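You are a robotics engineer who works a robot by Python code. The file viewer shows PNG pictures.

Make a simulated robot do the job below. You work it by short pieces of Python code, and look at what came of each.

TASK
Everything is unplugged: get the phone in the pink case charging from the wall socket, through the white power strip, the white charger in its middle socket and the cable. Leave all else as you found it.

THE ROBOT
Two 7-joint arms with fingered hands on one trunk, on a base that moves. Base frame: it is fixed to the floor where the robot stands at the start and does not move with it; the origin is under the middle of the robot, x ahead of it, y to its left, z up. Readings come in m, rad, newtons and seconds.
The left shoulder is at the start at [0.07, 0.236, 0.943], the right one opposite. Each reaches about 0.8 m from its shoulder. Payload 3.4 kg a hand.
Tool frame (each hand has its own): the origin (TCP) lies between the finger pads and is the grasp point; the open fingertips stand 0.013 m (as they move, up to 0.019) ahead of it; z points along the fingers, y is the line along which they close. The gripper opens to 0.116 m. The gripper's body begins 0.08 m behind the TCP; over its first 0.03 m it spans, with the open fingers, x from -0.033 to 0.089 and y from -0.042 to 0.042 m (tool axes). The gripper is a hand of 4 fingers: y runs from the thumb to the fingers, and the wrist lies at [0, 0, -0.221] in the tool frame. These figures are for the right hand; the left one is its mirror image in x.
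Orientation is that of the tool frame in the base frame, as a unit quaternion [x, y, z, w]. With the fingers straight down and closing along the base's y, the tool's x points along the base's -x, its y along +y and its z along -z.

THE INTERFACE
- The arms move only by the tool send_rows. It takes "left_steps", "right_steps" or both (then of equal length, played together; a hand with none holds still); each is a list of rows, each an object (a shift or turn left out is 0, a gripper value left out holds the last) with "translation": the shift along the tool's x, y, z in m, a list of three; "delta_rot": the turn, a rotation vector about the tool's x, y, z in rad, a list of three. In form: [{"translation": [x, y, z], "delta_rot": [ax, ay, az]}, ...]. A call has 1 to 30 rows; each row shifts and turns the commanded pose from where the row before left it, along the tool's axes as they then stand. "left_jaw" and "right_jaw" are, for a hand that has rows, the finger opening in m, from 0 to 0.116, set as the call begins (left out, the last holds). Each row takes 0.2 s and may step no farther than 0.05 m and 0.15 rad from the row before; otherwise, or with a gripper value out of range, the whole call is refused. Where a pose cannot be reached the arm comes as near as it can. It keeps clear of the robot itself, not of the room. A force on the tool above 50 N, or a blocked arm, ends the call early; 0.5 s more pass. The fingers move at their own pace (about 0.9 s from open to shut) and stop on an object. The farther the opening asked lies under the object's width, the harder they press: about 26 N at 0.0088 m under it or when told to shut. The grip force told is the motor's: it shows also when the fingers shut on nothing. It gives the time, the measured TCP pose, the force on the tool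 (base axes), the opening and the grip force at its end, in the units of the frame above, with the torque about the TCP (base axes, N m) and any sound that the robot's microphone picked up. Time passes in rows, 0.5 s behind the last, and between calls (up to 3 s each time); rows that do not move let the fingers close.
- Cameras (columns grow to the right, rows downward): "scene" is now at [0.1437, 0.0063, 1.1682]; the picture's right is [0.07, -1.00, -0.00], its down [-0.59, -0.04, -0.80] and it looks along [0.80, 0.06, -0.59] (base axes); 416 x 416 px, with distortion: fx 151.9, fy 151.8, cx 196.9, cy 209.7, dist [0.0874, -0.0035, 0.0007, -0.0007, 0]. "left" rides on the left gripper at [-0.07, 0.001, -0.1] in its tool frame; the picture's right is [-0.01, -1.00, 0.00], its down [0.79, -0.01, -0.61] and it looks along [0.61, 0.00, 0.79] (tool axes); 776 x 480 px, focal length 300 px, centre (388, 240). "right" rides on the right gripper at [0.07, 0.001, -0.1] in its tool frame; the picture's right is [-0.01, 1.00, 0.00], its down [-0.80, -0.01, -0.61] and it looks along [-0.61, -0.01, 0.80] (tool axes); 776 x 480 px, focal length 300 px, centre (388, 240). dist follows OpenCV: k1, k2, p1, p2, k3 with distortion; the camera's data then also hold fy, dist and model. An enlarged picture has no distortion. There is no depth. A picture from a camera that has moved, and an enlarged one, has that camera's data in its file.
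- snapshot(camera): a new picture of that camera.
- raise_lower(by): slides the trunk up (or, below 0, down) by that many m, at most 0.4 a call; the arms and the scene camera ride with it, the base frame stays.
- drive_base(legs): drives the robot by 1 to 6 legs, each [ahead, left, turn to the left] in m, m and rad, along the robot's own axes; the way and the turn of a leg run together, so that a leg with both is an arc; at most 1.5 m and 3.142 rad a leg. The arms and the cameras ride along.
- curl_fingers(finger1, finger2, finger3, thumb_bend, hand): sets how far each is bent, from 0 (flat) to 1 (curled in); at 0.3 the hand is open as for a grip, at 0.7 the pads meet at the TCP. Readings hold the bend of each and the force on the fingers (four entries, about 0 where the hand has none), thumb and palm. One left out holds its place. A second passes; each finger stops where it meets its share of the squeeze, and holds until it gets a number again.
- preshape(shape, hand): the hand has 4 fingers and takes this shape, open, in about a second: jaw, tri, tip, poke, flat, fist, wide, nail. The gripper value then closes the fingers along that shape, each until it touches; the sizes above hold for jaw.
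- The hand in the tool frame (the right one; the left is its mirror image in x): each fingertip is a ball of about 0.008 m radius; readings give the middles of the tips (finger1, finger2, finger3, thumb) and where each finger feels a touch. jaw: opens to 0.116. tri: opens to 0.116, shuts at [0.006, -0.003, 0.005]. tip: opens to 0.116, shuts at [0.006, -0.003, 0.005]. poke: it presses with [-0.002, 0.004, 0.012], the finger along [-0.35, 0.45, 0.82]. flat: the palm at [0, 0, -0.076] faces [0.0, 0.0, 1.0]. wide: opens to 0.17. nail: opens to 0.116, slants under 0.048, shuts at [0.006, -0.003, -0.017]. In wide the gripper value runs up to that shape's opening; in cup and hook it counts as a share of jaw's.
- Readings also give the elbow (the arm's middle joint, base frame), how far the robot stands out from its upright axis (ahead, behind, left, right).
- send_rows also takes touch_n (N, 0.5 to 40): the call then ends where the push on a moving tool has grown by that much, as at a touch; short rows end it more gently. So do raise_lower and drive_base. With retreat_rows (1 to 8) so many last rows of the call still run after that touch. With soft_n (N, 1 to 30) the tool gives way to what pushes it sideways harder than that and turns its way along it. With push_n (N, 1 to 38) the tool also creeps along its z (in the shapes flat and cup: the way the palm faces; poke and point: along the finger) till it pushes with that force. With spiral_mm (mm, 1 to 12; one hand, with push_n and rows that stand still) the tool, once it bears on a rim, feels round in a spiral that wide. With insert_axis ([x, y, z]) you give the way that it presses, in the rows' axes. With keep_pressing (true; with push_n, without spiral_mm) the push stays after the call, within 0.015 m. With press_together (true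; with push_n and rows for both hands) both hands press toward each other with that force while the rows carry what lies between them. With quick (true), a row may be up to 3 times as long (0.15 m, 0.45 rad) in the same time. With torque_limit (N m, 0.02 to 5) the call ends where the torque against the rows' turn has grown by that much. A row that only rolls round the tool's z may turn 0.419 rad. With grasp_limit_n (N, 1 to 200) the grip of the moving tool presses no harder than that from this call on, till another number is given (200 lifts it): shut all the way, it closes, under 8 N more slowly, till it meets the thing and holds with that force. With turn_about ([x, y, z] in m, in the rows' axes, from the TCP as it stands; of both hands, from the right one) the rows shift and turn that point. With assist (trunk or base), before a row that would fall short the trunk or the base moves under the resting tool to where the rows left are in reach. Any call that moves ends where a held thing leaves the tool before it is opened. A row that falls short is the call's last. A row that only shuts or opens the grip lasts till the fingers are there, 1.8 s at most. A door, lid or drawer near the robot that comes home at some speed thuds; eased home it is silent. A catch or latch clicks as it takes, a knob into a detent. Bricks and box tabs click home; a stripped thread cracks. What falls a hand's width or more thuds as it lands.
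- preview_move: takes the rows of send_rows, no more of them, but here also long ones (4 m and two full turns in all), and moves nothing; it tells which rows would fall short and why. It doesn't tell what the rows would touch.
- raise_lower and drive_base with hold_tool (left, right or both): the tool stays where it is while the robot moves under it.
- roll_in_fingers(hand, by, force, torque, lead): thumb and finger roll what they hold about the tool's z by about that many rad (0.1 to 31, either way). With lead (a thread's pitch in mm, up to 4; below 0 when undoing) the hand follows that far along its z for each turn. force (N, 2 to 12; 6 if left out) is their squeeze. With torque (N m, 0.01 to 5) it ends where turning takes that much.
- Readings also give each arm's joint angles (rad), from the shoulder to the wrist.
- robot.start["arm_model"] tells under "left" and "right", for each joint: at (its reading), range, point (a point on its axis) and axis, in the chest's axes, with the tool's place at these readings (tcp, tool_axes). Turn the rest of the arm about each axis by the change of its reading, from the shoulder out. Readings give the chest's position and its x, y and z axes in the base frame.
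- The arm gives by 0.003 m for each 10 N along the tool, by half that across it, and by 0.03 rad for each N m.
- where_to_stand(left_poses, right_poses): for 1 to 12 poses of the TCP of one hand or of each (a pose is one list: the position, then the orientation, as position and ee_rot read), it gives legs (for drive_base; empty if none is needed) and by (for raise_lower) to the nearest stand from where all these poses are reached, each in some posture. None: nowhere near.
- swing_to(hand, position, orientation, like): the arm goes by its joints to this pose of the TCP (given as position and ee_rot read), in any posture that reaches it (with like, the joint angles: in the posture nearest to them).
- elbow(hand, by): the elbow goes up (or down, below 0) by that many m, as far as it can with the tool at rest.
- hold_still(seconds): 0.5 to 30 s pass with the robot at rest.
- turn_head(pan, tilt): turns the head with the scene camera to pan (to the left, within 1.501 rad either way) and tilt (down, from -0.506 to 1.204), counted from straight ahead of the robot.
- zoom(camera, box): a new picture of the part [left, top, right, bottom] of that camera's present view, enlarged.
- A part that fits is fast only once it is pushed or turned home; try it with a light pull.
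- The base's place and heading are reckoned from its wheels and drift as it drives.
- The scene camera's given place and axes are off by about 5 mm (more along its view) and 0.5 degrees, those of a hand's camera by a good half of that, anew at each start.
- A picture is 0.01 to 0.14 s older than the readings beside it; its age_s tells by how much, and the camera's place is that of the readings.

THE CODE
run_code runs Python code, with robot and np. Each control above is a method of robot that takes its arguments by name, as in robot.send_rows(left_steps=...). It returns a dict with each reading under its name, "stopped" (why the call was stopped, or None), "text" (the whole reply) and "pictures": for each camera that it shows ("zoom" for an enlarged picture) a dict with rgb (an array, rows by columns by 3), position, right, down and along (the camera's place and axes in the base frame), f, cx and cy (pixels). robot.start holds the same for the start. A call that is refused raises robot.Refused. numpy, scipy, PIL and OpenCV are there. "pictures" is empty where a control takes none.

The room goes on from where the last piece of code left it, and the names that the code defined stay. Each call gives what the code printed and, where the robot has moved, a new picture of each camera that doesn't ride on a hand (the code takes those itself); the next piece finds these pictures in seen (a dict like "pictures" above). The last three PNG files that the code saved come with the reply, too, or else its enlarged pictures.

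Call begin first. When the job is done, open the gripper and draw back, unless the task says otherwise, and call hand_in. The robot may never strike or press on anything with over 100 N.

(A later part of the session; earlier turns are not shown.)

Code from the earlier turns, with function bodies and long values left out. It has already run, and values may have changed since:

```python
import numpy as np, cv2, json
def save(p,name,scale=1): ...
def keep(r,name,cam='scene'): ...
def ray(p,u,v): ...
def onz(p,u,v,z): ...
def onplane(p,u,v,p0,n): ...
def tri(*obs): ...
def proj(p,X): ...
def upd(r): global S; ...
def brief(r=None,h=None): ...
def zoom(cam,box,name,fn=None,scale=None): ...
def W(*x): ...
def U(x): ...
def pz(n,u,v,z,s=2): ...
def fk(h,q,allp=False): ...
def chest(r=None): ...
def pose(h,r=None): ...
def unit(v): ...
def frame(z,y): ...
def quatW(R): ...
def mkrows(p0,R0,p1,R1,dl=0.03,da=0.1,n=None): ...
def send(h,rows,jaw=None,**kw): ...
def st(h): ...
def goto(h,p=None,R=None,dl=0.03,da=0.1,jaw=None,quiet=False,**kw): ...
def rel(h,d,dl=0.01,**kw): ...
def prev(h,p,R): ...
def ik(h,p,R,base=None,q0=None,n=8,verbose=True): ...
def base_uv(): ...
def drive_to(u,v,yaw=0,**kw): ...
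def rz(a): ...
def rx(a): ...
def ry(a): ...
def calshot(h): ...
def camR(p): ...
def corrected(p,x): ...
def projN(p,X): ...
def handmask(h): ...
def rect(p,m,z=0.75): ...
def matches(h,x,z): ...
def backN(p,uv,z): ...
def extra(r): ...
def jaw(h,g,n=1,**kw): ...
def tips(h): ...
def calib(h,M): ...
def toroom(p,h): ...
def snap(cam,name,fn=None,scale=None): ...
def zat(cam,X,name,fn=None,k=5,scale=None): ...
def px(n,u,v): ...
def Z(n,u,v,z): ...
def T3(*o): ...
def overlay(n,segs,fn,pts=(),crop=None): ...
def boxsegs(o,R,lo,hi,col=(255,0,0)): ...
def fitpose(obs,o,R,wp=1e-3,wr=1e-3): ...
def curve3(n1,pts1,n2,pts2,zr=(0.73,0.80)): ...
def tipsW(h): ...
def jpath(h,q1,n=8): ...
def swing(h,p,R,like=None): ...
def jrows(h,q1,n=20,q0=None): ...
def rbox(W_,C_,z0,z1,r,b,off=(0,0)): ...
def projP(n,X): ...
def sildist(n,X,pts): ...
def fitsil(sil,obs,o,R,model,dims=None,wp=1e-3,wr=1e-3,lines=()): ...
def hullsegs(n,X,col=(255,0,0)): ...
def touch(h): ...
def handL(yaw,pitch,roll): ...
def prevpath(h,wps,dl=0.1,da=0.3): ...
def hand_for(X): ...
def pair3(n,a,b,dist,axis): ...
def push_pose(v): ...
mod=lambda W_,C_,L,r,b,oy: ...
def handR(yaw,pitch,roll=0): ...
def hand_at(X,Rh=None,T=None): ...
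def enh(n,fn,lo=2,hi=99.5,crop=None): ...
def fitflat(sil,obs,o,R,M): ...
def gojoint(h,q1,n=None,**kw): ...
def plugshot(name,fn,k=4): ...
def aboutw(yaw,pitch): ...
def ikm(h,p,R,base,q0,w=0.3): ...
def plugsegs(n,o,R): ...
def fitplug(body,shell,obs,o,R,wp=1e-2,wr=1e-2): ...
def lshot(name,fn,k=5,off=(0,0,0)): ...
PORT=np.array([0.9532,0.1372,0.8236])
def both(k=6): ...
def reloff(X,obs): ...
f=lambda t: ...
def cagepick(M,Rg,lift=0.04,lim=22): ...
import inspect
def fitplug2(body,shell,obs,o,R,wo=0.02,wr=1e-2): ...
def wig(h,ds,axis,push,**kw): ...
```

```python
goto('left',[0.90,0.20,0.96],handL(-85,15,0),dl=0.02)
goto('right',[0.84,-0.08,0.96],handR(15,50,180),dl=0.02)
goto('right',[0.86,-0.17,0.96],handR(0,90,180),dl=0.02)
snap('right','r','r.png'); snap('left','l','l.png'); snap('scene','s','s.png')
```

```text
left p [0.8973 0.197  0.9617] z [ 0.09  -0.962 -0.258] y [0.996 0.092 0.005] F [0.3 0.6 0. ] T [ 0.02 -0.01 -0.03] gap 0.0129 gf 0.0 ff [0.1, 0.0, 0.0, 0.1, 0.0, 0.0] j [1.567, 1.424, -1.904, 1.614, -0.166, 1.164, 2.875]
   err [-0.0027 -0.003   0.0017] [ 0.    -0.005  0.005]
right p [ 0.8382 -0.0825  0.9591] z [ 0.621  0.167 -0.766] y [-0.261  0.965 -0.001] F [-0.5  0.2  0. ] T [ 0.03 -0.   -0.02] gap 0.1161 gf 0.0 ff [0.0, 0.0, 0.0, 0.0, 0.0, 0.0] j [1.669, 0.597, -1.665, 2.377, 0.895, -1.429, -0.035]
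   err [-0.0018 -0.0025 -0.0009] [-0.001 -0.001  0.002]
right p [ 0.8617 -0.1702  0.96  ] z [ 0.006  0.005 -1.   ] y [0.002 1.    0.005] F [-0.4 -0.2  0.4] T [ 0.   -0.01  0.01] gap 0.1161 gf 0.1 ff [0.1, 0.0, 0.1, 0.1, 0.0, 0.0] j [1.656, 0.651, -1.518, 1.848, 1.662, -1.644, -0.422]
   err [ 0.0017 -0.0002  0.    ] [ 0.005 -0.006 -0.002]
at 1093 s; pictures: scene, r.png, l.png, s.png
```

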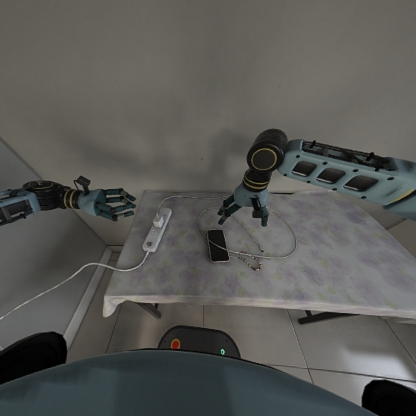

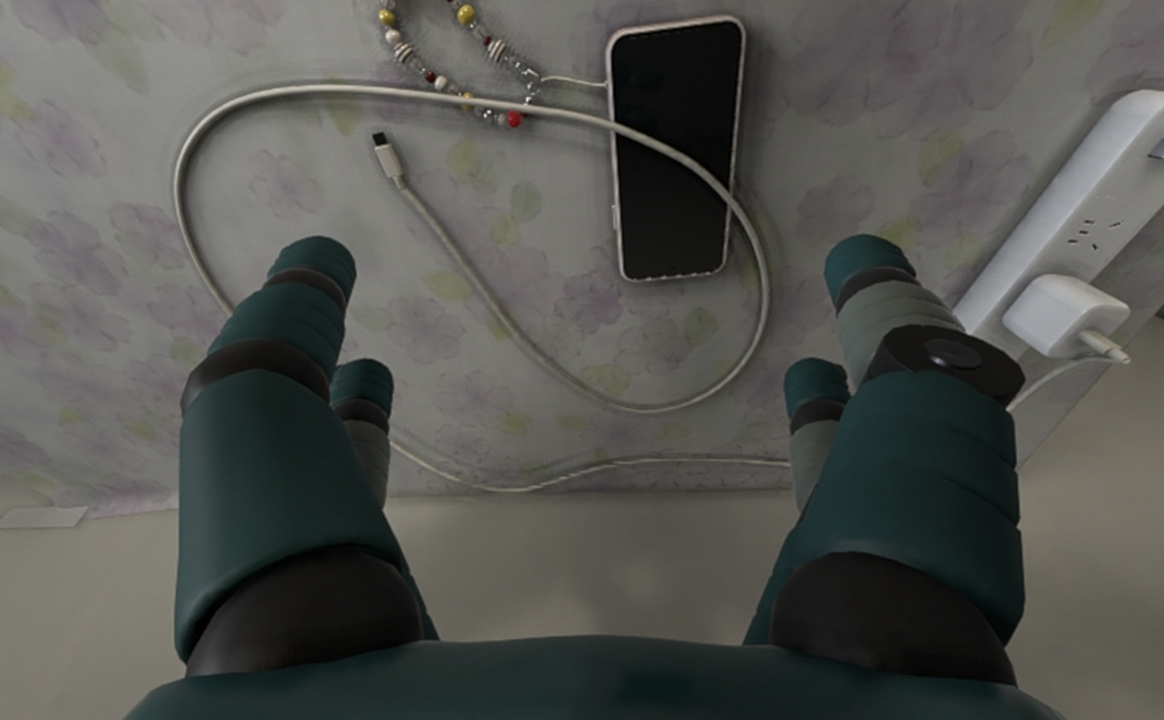

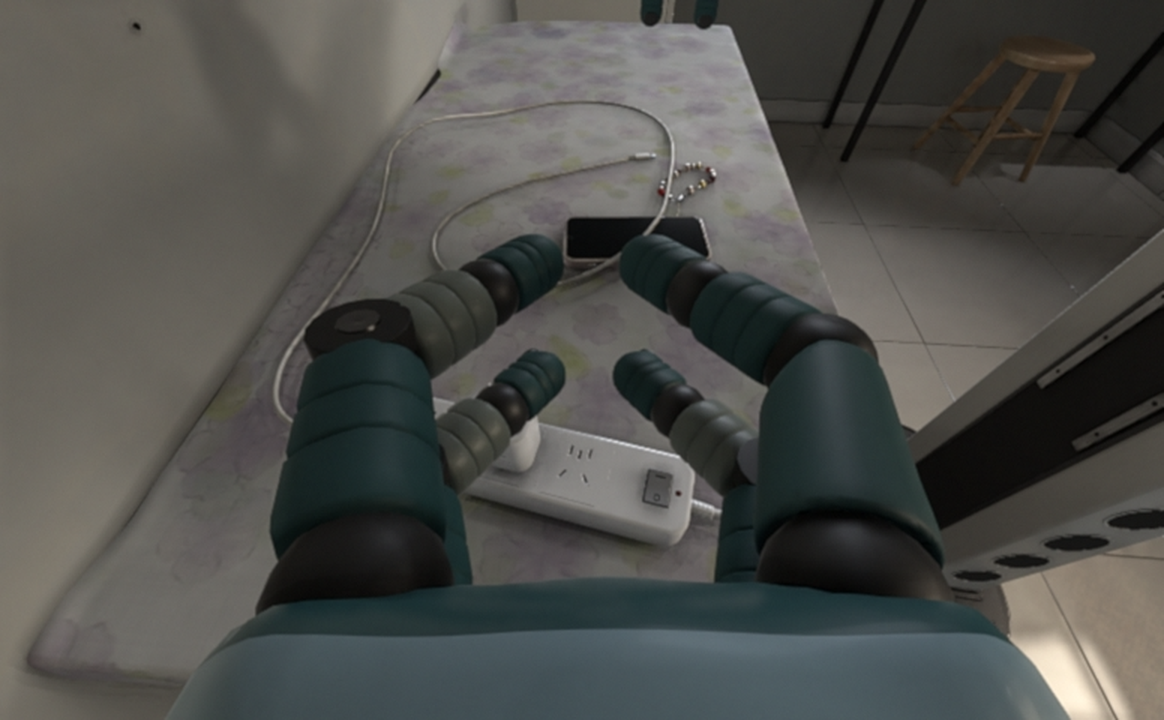

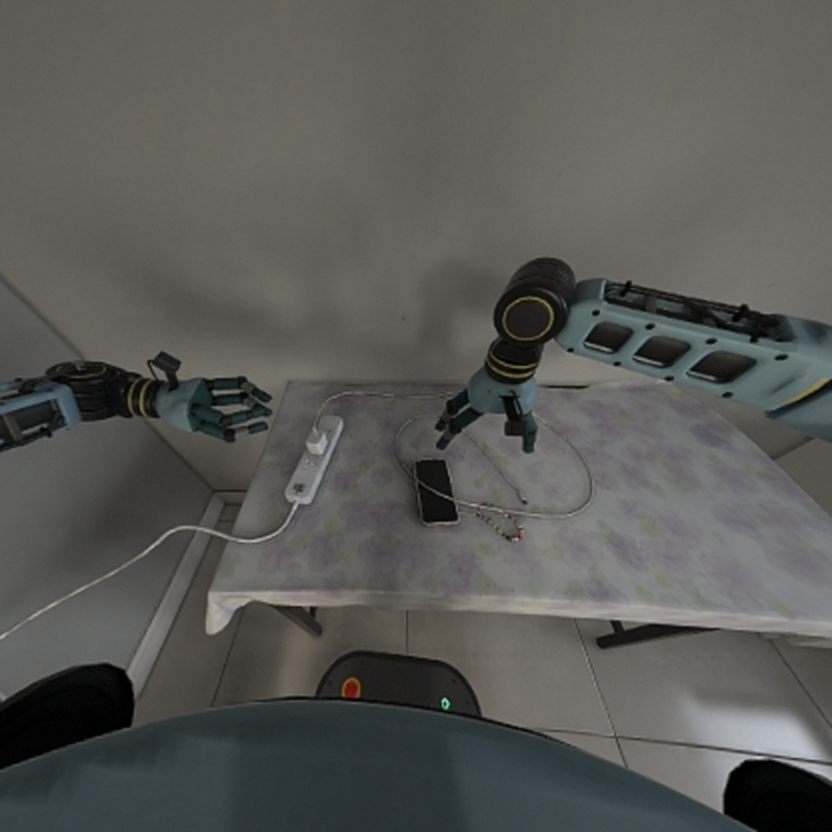

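```python
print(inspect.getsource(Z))
a=Z('l',545,424,0.78); b=Z('l',675,455,0.78); print('strip far edge',a,b,np.degrees(np.arctan2(*(a-b)[[1,0]])))
print('switch',Z('l',657,488,0.782))
for n,(u,v) in dict(c1=(607,38),c2=(746,14),c3=(724,273),c4=(622,283)).items(): print(n,Z('r',u,v,0.762))
for u,v in [(378,133),(383,148),(395,176),(402,188),(450,250),(500,315),(570,380),(650,409),(740,365),(767,290),(730,200),(612,125),(500,104),(330,88),(220,110),(179,190),(228,310),(400,450),(510,490),(640,462),(790,464)]:
    print((u,v),Z('r',u,v,0.754))
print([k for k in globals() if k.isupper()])
```

```text
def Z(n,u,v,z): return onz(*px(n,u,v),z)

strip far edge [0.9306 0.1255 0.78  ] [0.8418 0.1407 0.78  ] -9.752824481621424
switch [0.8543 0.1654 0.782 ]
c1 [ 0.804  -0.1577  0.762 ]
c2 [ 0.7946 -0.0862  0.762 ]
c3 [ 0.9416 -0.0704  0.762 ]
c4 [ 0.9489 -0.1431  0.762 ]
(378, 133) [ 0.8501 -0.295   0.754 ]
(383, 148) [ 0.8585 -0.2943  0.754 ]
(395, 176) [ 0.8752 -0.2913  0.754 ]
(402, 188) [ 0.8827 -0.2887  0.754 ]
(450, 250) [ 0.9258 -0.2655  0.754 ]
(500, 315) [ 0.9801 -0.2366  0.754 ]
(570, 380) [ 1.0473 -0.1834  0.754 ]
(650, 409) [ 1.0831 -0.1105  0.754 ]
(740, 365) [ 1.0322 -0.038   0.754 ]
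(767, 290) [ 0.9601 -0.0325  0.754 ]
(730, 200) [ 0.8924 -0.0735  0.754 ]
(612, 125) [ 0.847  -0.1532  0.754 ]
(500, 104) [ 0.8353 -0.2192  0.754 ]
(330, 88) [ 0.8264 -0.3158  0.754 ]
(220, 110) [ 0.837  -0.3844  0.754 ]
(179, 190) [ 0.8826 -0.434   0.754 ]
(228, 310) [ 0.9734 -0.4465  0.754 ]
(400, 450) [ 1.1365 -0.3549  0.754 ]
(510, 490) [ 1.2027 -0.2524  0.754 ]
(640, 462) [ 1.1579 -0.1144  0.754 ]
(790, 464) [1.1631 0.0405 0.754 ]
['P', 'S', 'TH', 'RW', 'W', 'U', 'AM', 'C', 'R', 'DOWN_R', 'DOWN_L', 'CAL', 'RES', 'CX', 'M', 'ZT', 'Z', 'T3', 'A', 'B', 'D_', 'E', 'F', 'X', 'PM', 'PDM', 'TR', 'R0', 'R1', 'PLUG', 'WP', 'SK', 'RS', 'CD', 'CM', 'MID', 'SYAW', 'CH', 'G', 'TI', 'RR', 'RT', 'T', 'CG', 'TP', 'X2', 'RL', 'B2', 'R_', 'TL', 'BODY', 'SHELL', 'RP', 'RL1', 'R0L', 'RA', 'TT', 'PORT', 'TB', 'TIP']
at 1093 s; pictures: none, as the robot has not moved
```

```python
goto('right',[0.87,-0.29,0.83],handR(10,90,180),dl=0.02)
snap('right','r','r.png'); zat('right',[0.865,-0.293,0.754],'r1','r1.png',k=5)
```

```text
right p [ 0.8705 -0.2887  0.83  ] z [-0.002 -0.002 -1.   ] y [-0.173  0.985 -0.002] F [ 0.2 -0.3  0.2] T [ 0.   -0.01  0.01] gap 0.1161 gf 0.1 ff [0.0, 0.1, 0.1, 0.0, 0.1, 0.1] j [1.443, 0.944, -1.669, 1.84, 1.442, -1.398, -0.894]
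   err [0.0005 0.0013 0.    ] [-0.002  0.002 -0.001]
at 1096 s; pictures: scene, r.png, r1.png
```

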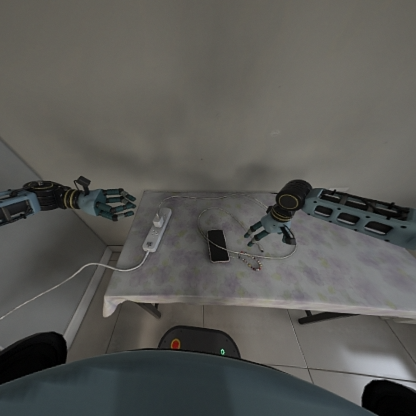

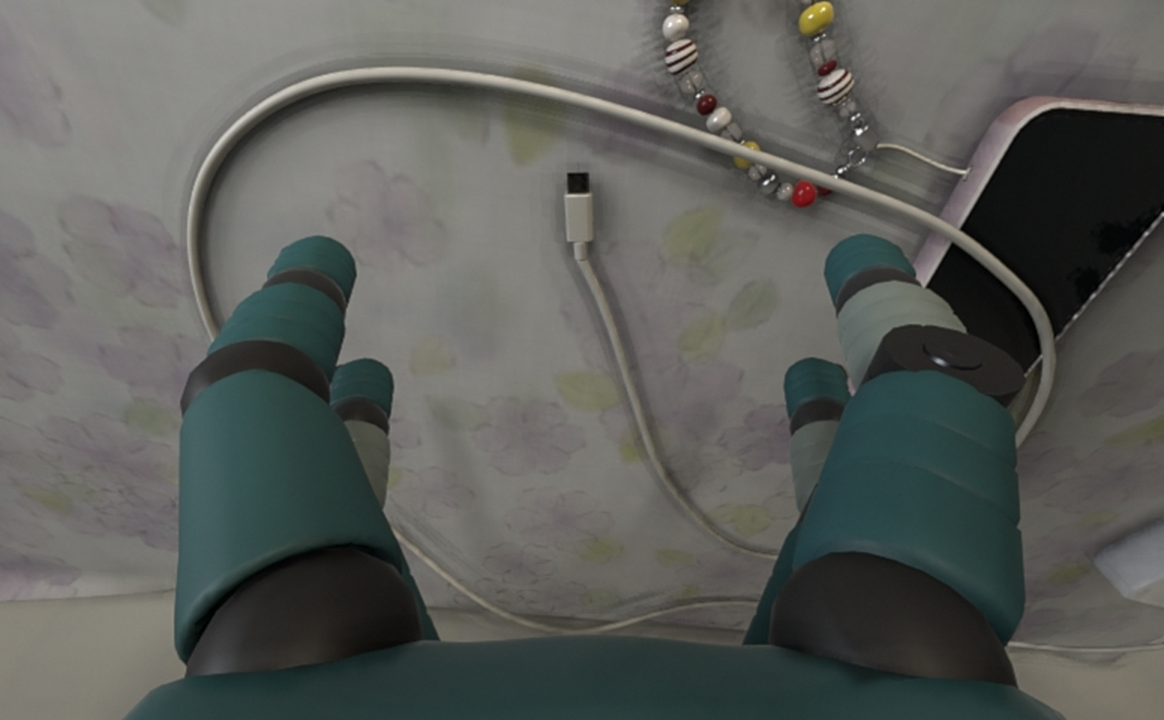

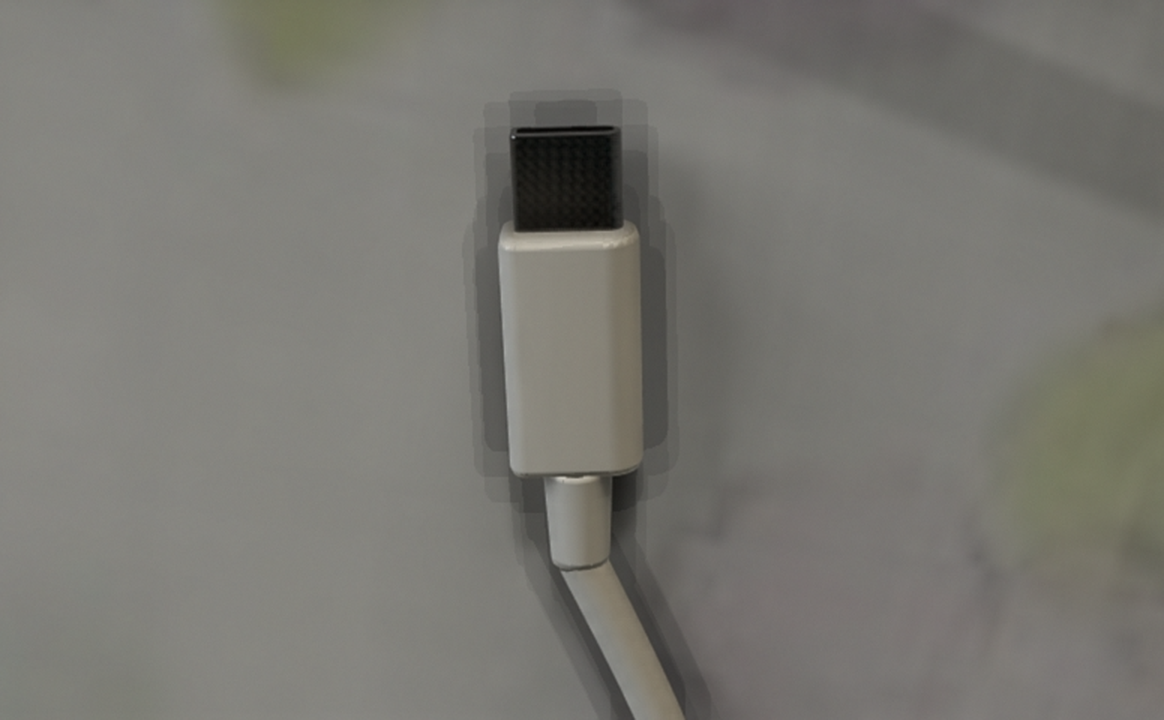

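```python
a=Z('r1',569,243,0.7568); b=Z('r1',577,470,0.7568); print(a,b,np.linalg.norm(a-b),np.degrees(np.arctan2(*(b-a)[[1,0]])))
print('width',np.linalg.norm(Z('r1',500,300,0.7545)-Z('r1',641,300,0.7545)))
yaw=np.degrees(np.arctan2(*(b-a)[[1,0]])); Rg=handR(yaw,90,180); M=(a+b)/2
r=upd(robot.preshape(shape='nail',hand='right')); extra(r)
jaw('right',0.028,3)
pg=M-Rg@[0.019,0,0]; pg[2]=0.765
goto('right',pg,Rg,dl=0.01)
snap('right','r','r.png'); zat('right',M,'r1','r1.png',k=3)
```

```text
[ 0.8554 -0.2954  0.7568] [ 0.8724 -0.2919  0.7568] 0.017385057796308546 11.385718736921532
width 0.010617700507678051
right p [ 0.8822 -0.2898  0.7647] z [-0.004 -0.003 -1.   ] y [-0.201  0.98  -0.002] F [ 0.1  0.3 -0.5] T [-0.01  0.02  0.02] gap 0.0274 gf 0.1 ff [0.1, 0.0, 0.0, 0.0, 0.1, 0.0] j [1.323, 0.866, -1.707, 1.696, 1.358, -1.274, -0.956]
   err [-0.0003  0.0001 -0.0003] [-0.003  0.004  0.003]
at 1101 s; pictures: scene, r.png, r1.png
```

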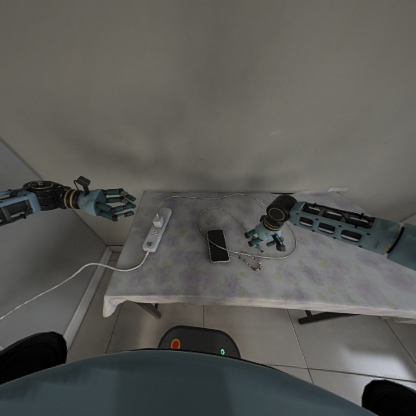

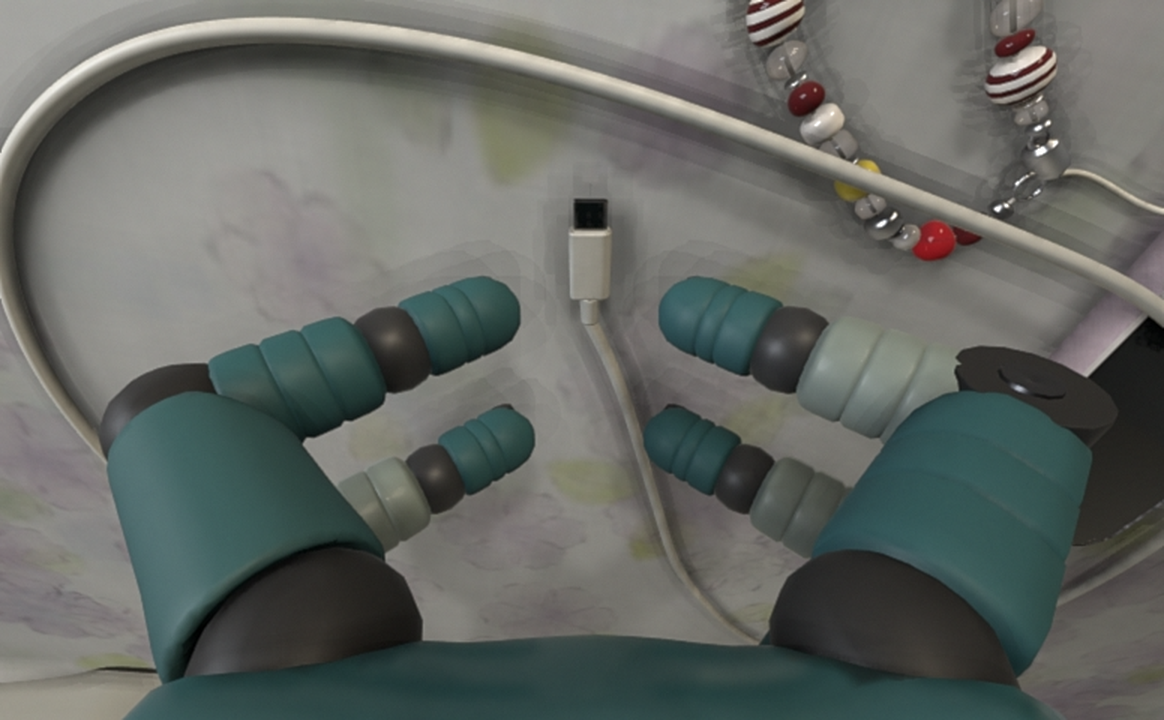

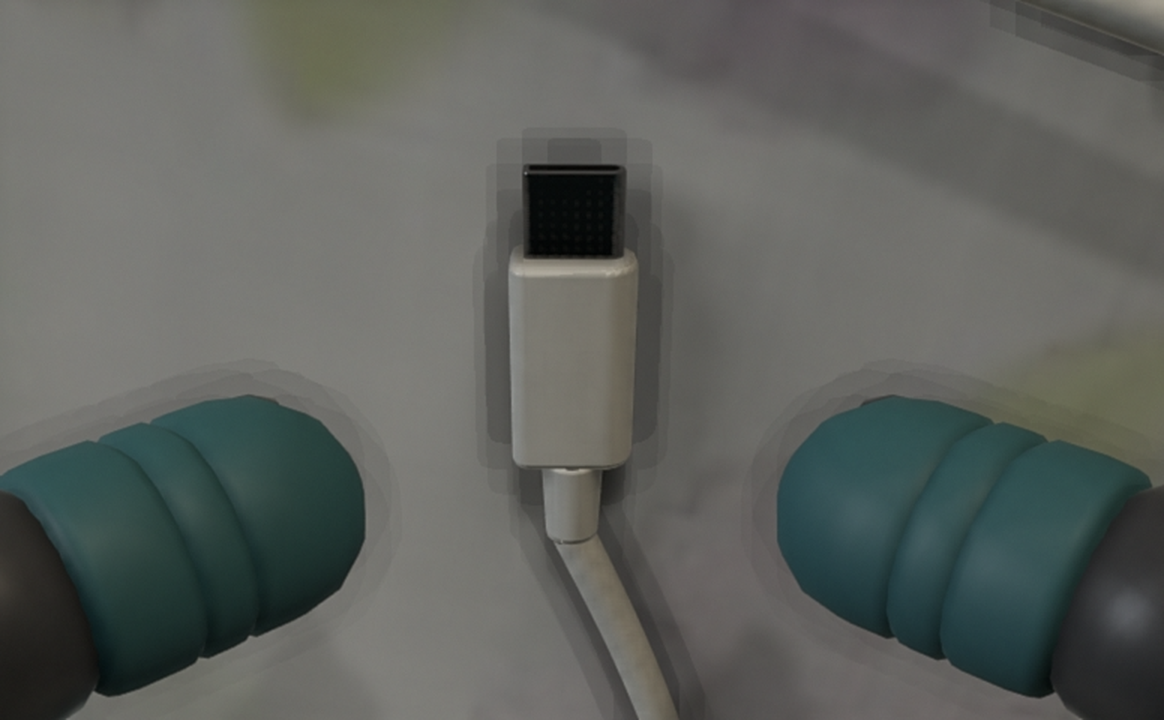

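```python
pg[2]=0.749; goto('right',pg,Rg,dl=0.005,quiet=True,touch_n=4)
rel('right',(0,0,-0.01),dl=0.002,touch_n=3)
snap('right','r','r.png'); zat('right',M,'r1','r1.png',k=3)
```

```text
STOPPED: stopped in row 5 (right hand): the force on the tool changed by as much as was asked; the commanded pose now lies on the row's line, as far along as the tool got
  >> stopped in row 5 (right hand): the force on the tool changed by as much as was asked; the commanded pose now lies on the row's line, as far along as the tool got
right p [ 0.8803 -0.29    0.7429] z [-0.003  0.005 -1.   ] y [-0.199  0.98   0.006] F [-0.1  0.7 -0.4] T [ 0.01  0.01 -0.03] gap 0.0275 gf 0.1 ff [0.0, 0.0, 0.0, 0.0, 0.0, 0.1] j [1.279, 0.848, -1.714, 1.658, 1.339, -1.23, -0.967]
at 1104 s; pictures: scene, r.png, r1.png
```

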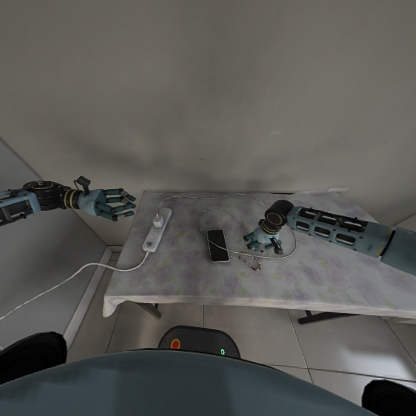

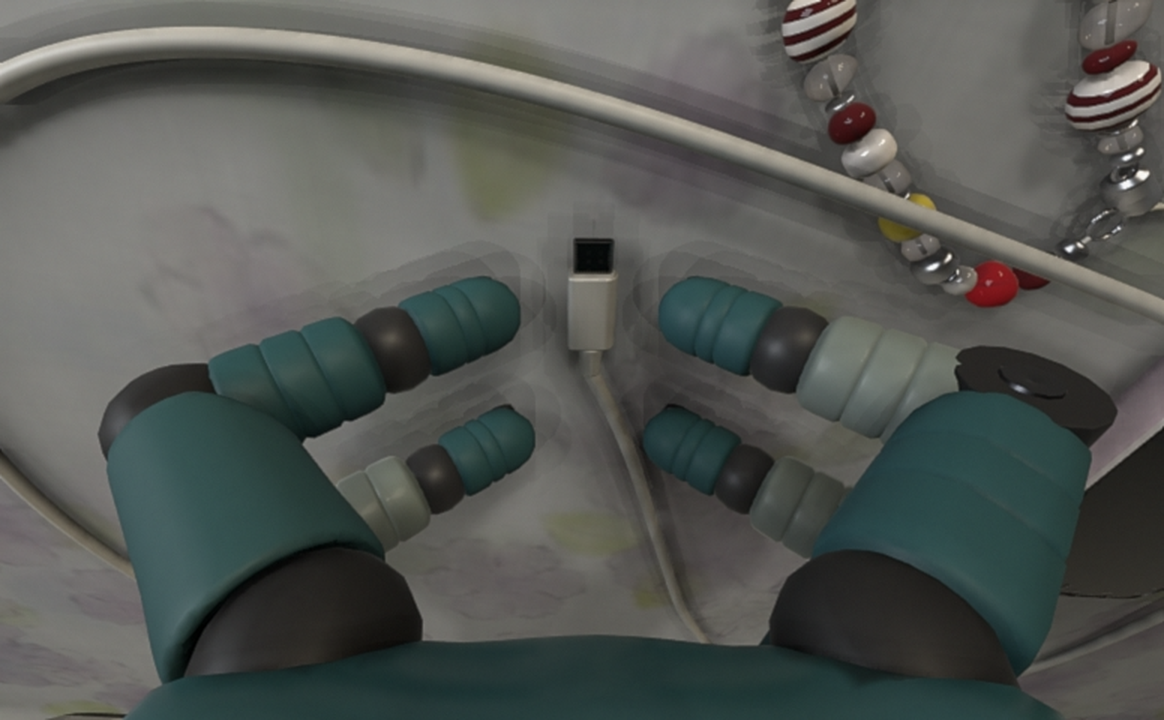

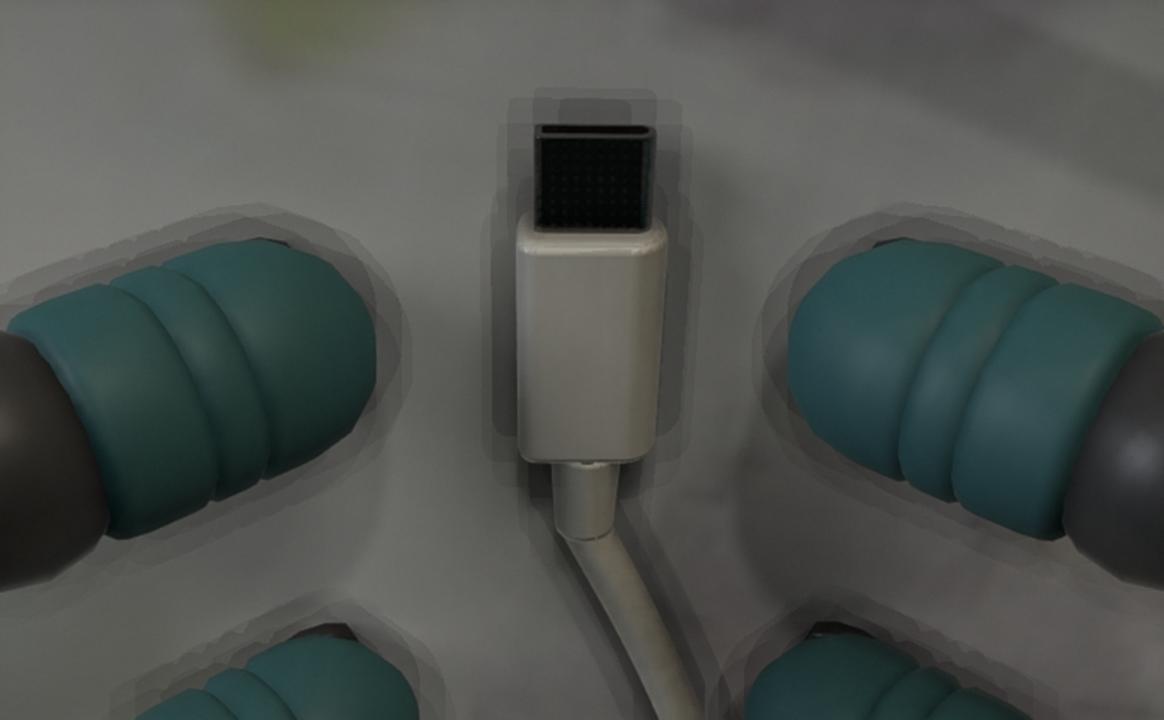

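```python
r=send('right',[{}]*3,push_n=3)
r=send('right',[{}]*12,0.0,grasp_limit_n=5,push_n=3); st('right')
jaw('right',0.0,3,grasp_limit_n=14); st('right')
rel('right',(0,0,0.02),dl=0.005); touch('right')
p,R=pose('right'); snap('right','r','r.png'); zat('right',p+R@[0.019,0,-0.011],'r1','r1.png',k=3)
```

```text
right p [ 0.8818 -0.2908  0.7418] z [-0.003  0.005 -1.   ] y [-0.199  0.98   0.006] F [-1.3  0.6  2.6] T [ 0.02 -0.01  0.  ] gap 0.0011 gf 5.1 ff [2.5, 0.1, 0.0, 0.1, 2.7, 0.0] j [1.278, 0.846, -1.712, 1.653, 1.339, -1.229, -0.97]
right p [ 0.8817 -0.2905  0.7418] z [-0.003  0.005 -1.   ] y [-0.199  0.98   0.006] F [-1.1 -0.5  3.5] T [ 0.03 -0.03 -0.03] gap 0.0009 gf 14.1 ff [10.0, 0.0, 0.0, 0.1, 10.2, 0.0] j [1.276, 0.846, -1.712, 1.653, 1.339, -1.229, -0.969]
right p [ 0.8808 -0.2903  0.7608] z [-0.003  0.005 -1.   ] y [-0.199  0.98   0.006] F [ 0.4 -0.8 -0.6] T [ 0.01  0.02 -0.03] gap 0.0008 gf 13.5 ff [10.1, 0.1, 0.1, 0.1, 10.0, 0.0] j [1.304, 0.869, -1.693, 1.691, 1.354, -1.267, -0.965]
['right_touch: [[0.0189, 0.0051, -0.0106], -, -, [0.0181, -0.0048, -0.0105]]']
at 1109 s; pictures: scene, r.png, r1.png
```

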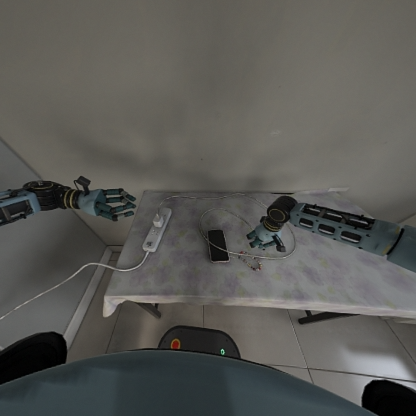

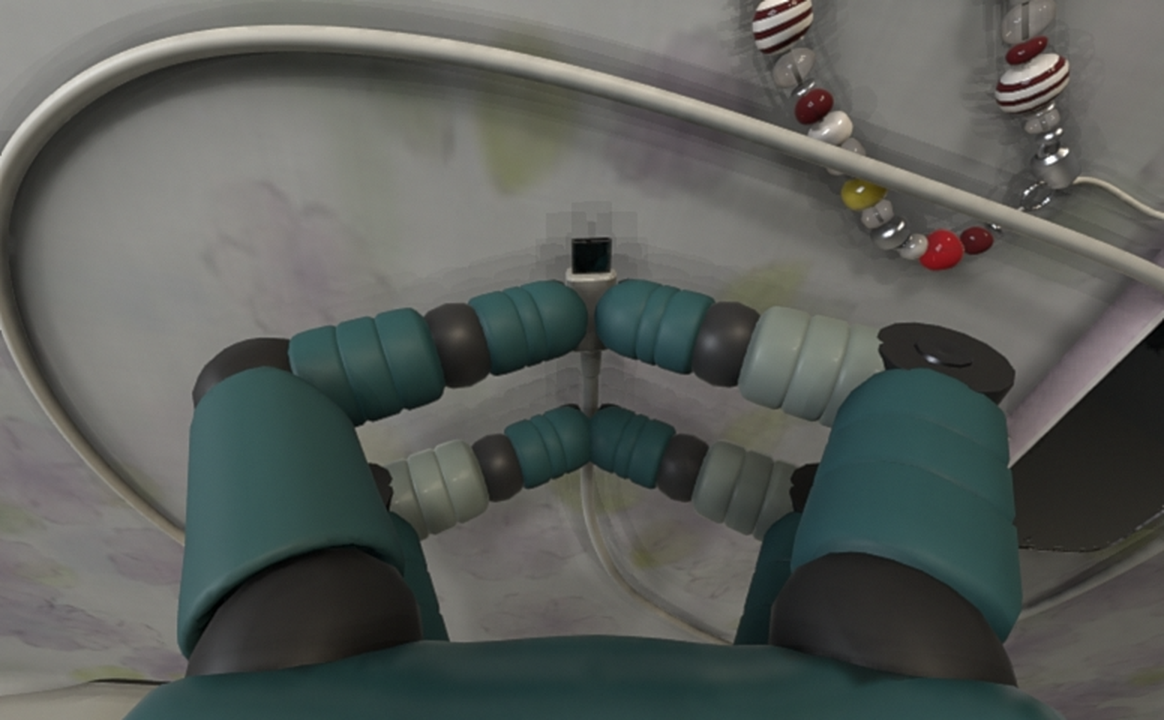

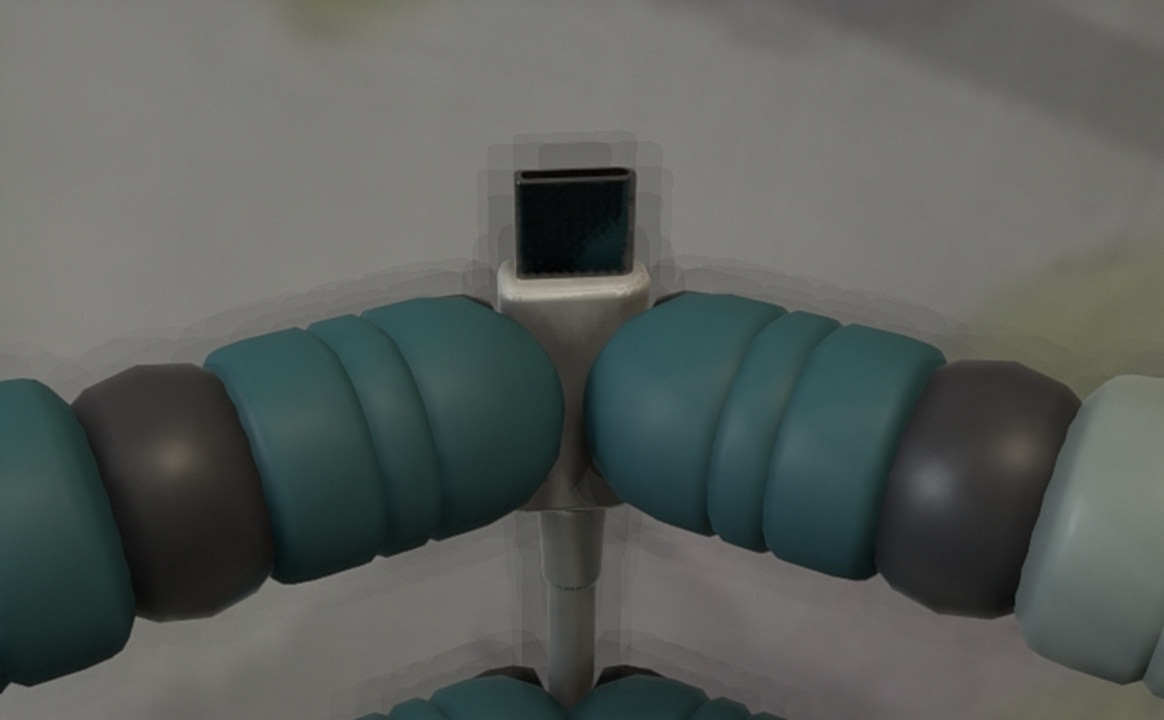

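```python
def chk(name='r1'):
    p,R=pose('right'); zat('right',p+R@[0.019,0,-0.011],name,name+'.png',k=2.5)
goto('right',[0.89,-0.33,0.775],handR(35,90,180),dl=0.008,da=0.06)
goto('right',[0.90,-0.42,0.778],handR(58,90,180),dl=0.01,da=0.06); touch('right')
snap('left','l','l.png'); snap('scene','s','s.png'); snap('right','r','r.png')
```

```text
right p [ 0.8897 -0.329   0.7753] z [ 0.005 -0.002 -1.   ] y [-0.569  0.823 -0.005] F [-0.4  0.2  0. ] T [-0.02 -0.    0.01] gap 0.0007 gf 14.0 ff [10.4, 0.0, 0.0, 0.1, 10.1, 0.0] j [1.332, 0.942, -1.679, 1.669, 1.389, -1.281, -1.477]
   err [-0.0003  0.001   0.0003] [-0.002 -0.005 -0.006]
right p [ 0.9025 -0.4219  0.7761] z [-0.004 -0.001 -1.   ] y [-0.847  0.531  0.003] F [-0.6 -0.1 -0.7] T [0.04 0.07 0.  ] gap 0.0007 gf 13.9 ff [10.5, 0.1, 0.0, 0.0, 10.2, 0.0] j [1.342, 1.045, -1.679, 1.496, 1.477, -1.26, -2.175]
   err [ 0.0025 -0.0019 -0.0019] [-0.001  0.004 -0.001]
['right_touch: [[0.0183, 0.0052, -0.0115], -, -, [0.0186, -0.0065, -0.0103]]']
at 1114 s; pictures: scene, l.png, s.png, r.png
```

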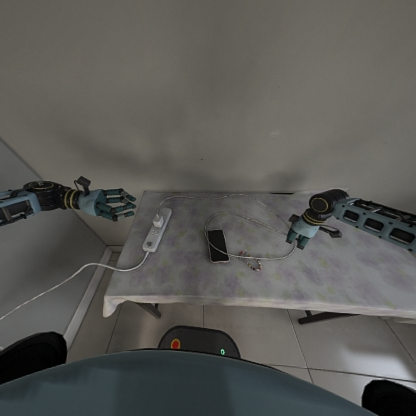

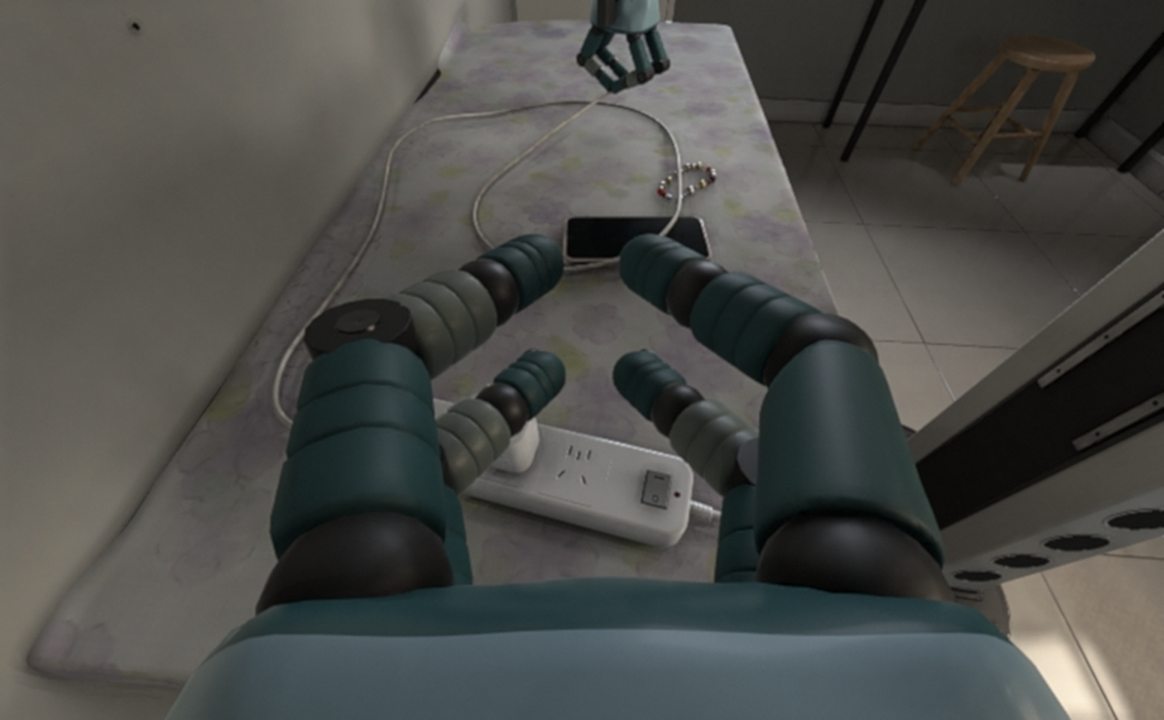

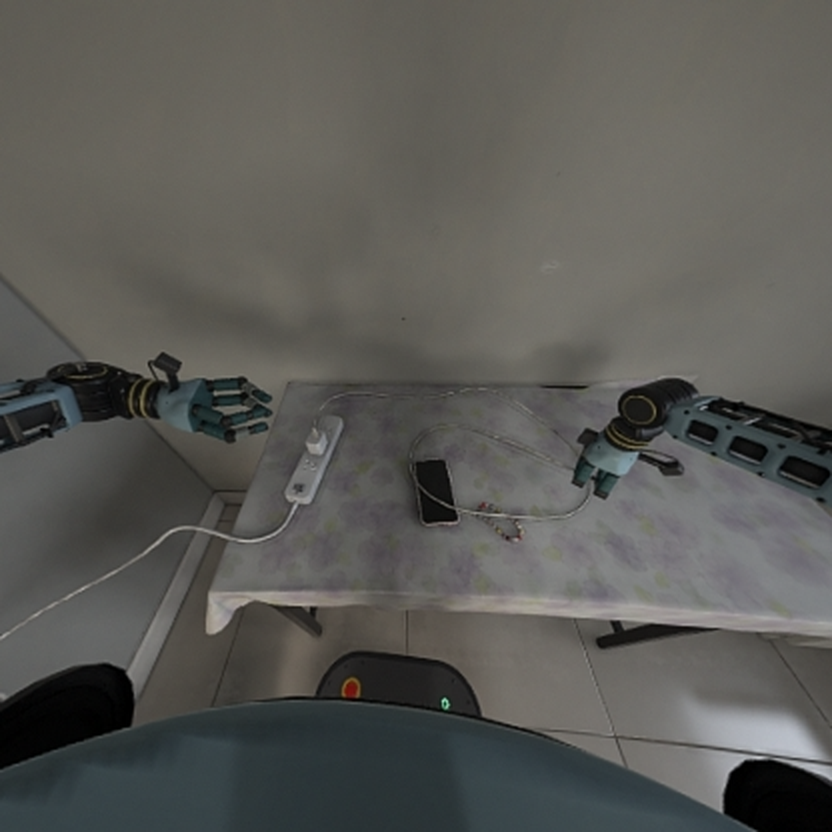

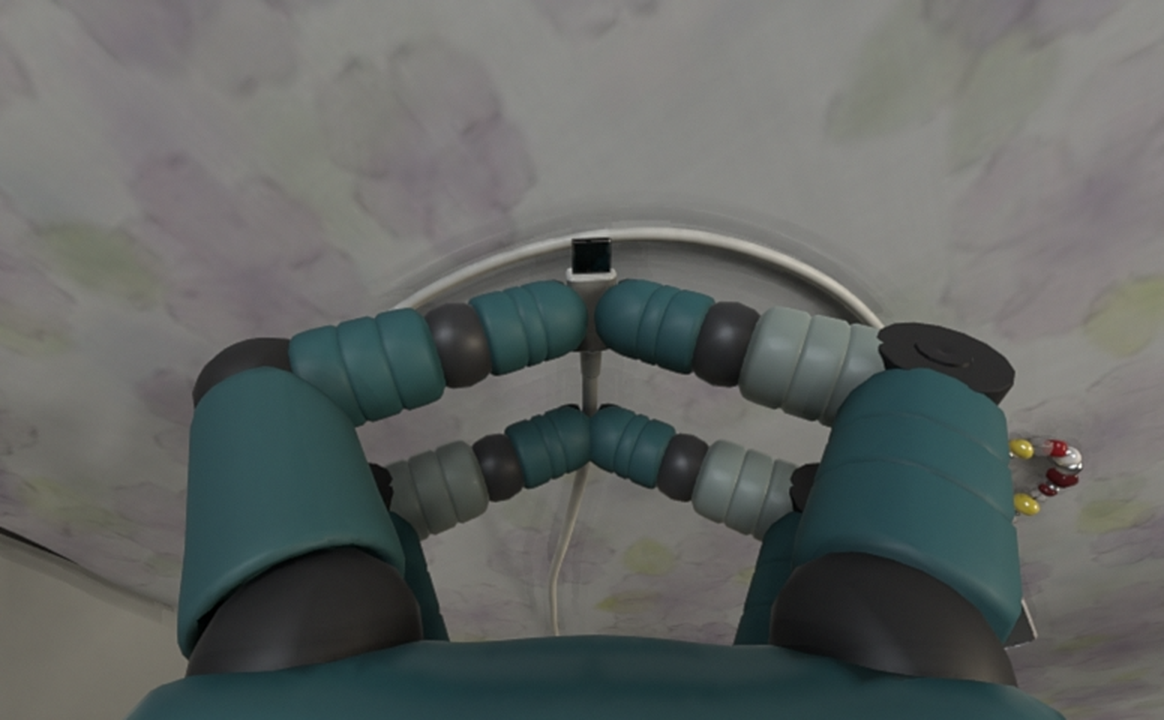

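```python
jaw('left',0.116,2)
goto('right',[0.92,-0.48,0.81],handR(65,90,180),dl=0.008,da=0.06); touch('right')
zat('left',[0.92,-0.13,0.755],'l','l.png',k=2); snap('scene','s','s.png')
```

```text
right p [ 0.9172 -0.4796  0.8117] z [ 0.004 -0.002 -1.   ] y [-0.91   0.414 -0.004] F [ 0.2 -0.3 -0.3] T [0.02 0.   0.01] gap 0.0007 gf 14.3 ff [10.9, 0.0, 0.0, 0.0, 10.2, 0.0] j [1.384, 1.07, -1.623, 1.337, 1.531, -1.335, -2.498]
   err [-0.0028  0.0004  0.0017] [-0.002 -0.004  0.009]
['right_touch: [[0.019, 0.0052, -0.0114], -, -, [0.0195, -0.0043, -0.0111]]']
at 1118 s; pictures: scene, l.png, s.png
```

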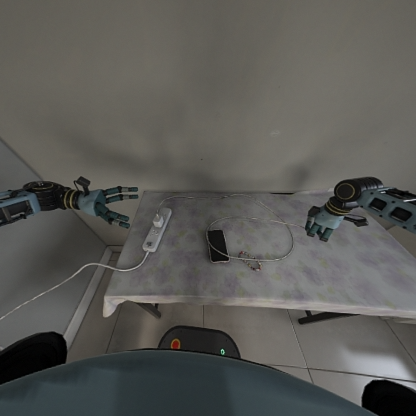

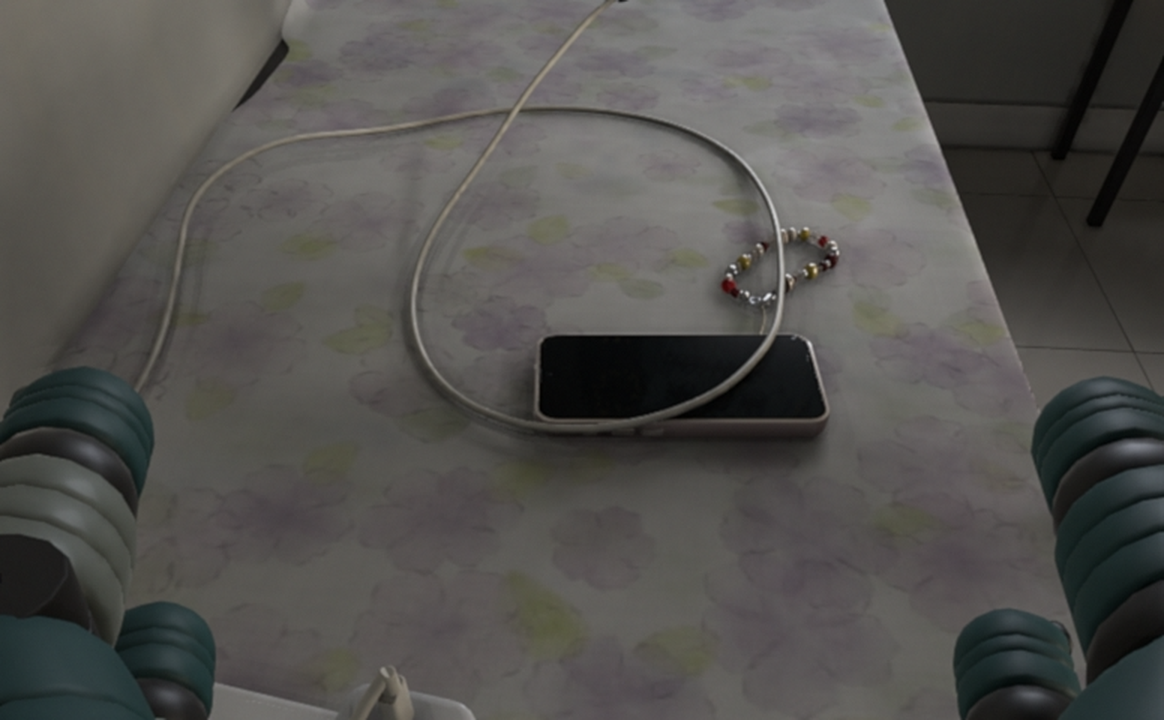

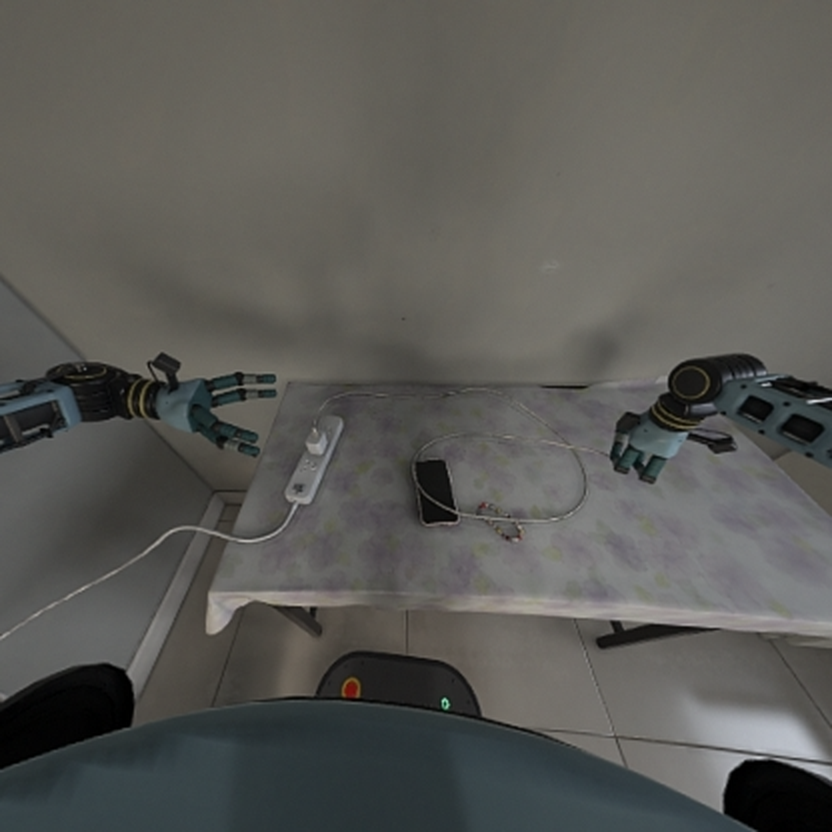

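```python
goto('right',[0.93,-0.44,0.92],handR(68,90,180),dl=0.01,da=0.06); touch('right')
zat('left',[0.92,-0.13,0.755],'l','l.png',k=2); snap('scene','s','s.png'); chk()
```

```text
right p [ 0.9305 -0.4392  0.9187] z [-0.004  0.002 -1.   ] y [-0.926  0.378  0.004] F [-0.1  0.2  0.3] T [ 0.01 -0.01  0.02] gap 0.0007 gf 13.9 ff [11.0, 0.0, 0.1, 0.0, 10.3, 0.0] j [1.587, 1.033, -1.569, 1.41, 1.581, -1.588, -2.435]
   err [ 0.0005  0.0008 -0.0013] [ 0.002  0.004 -0.003]
['right_touch: [[0.0193, 0.0045, -0.0103], -, -, [0.019, -0.0049, -0.0107]]']
at 1120 s; pictures: scene, l.png, s.png, r1.png
```

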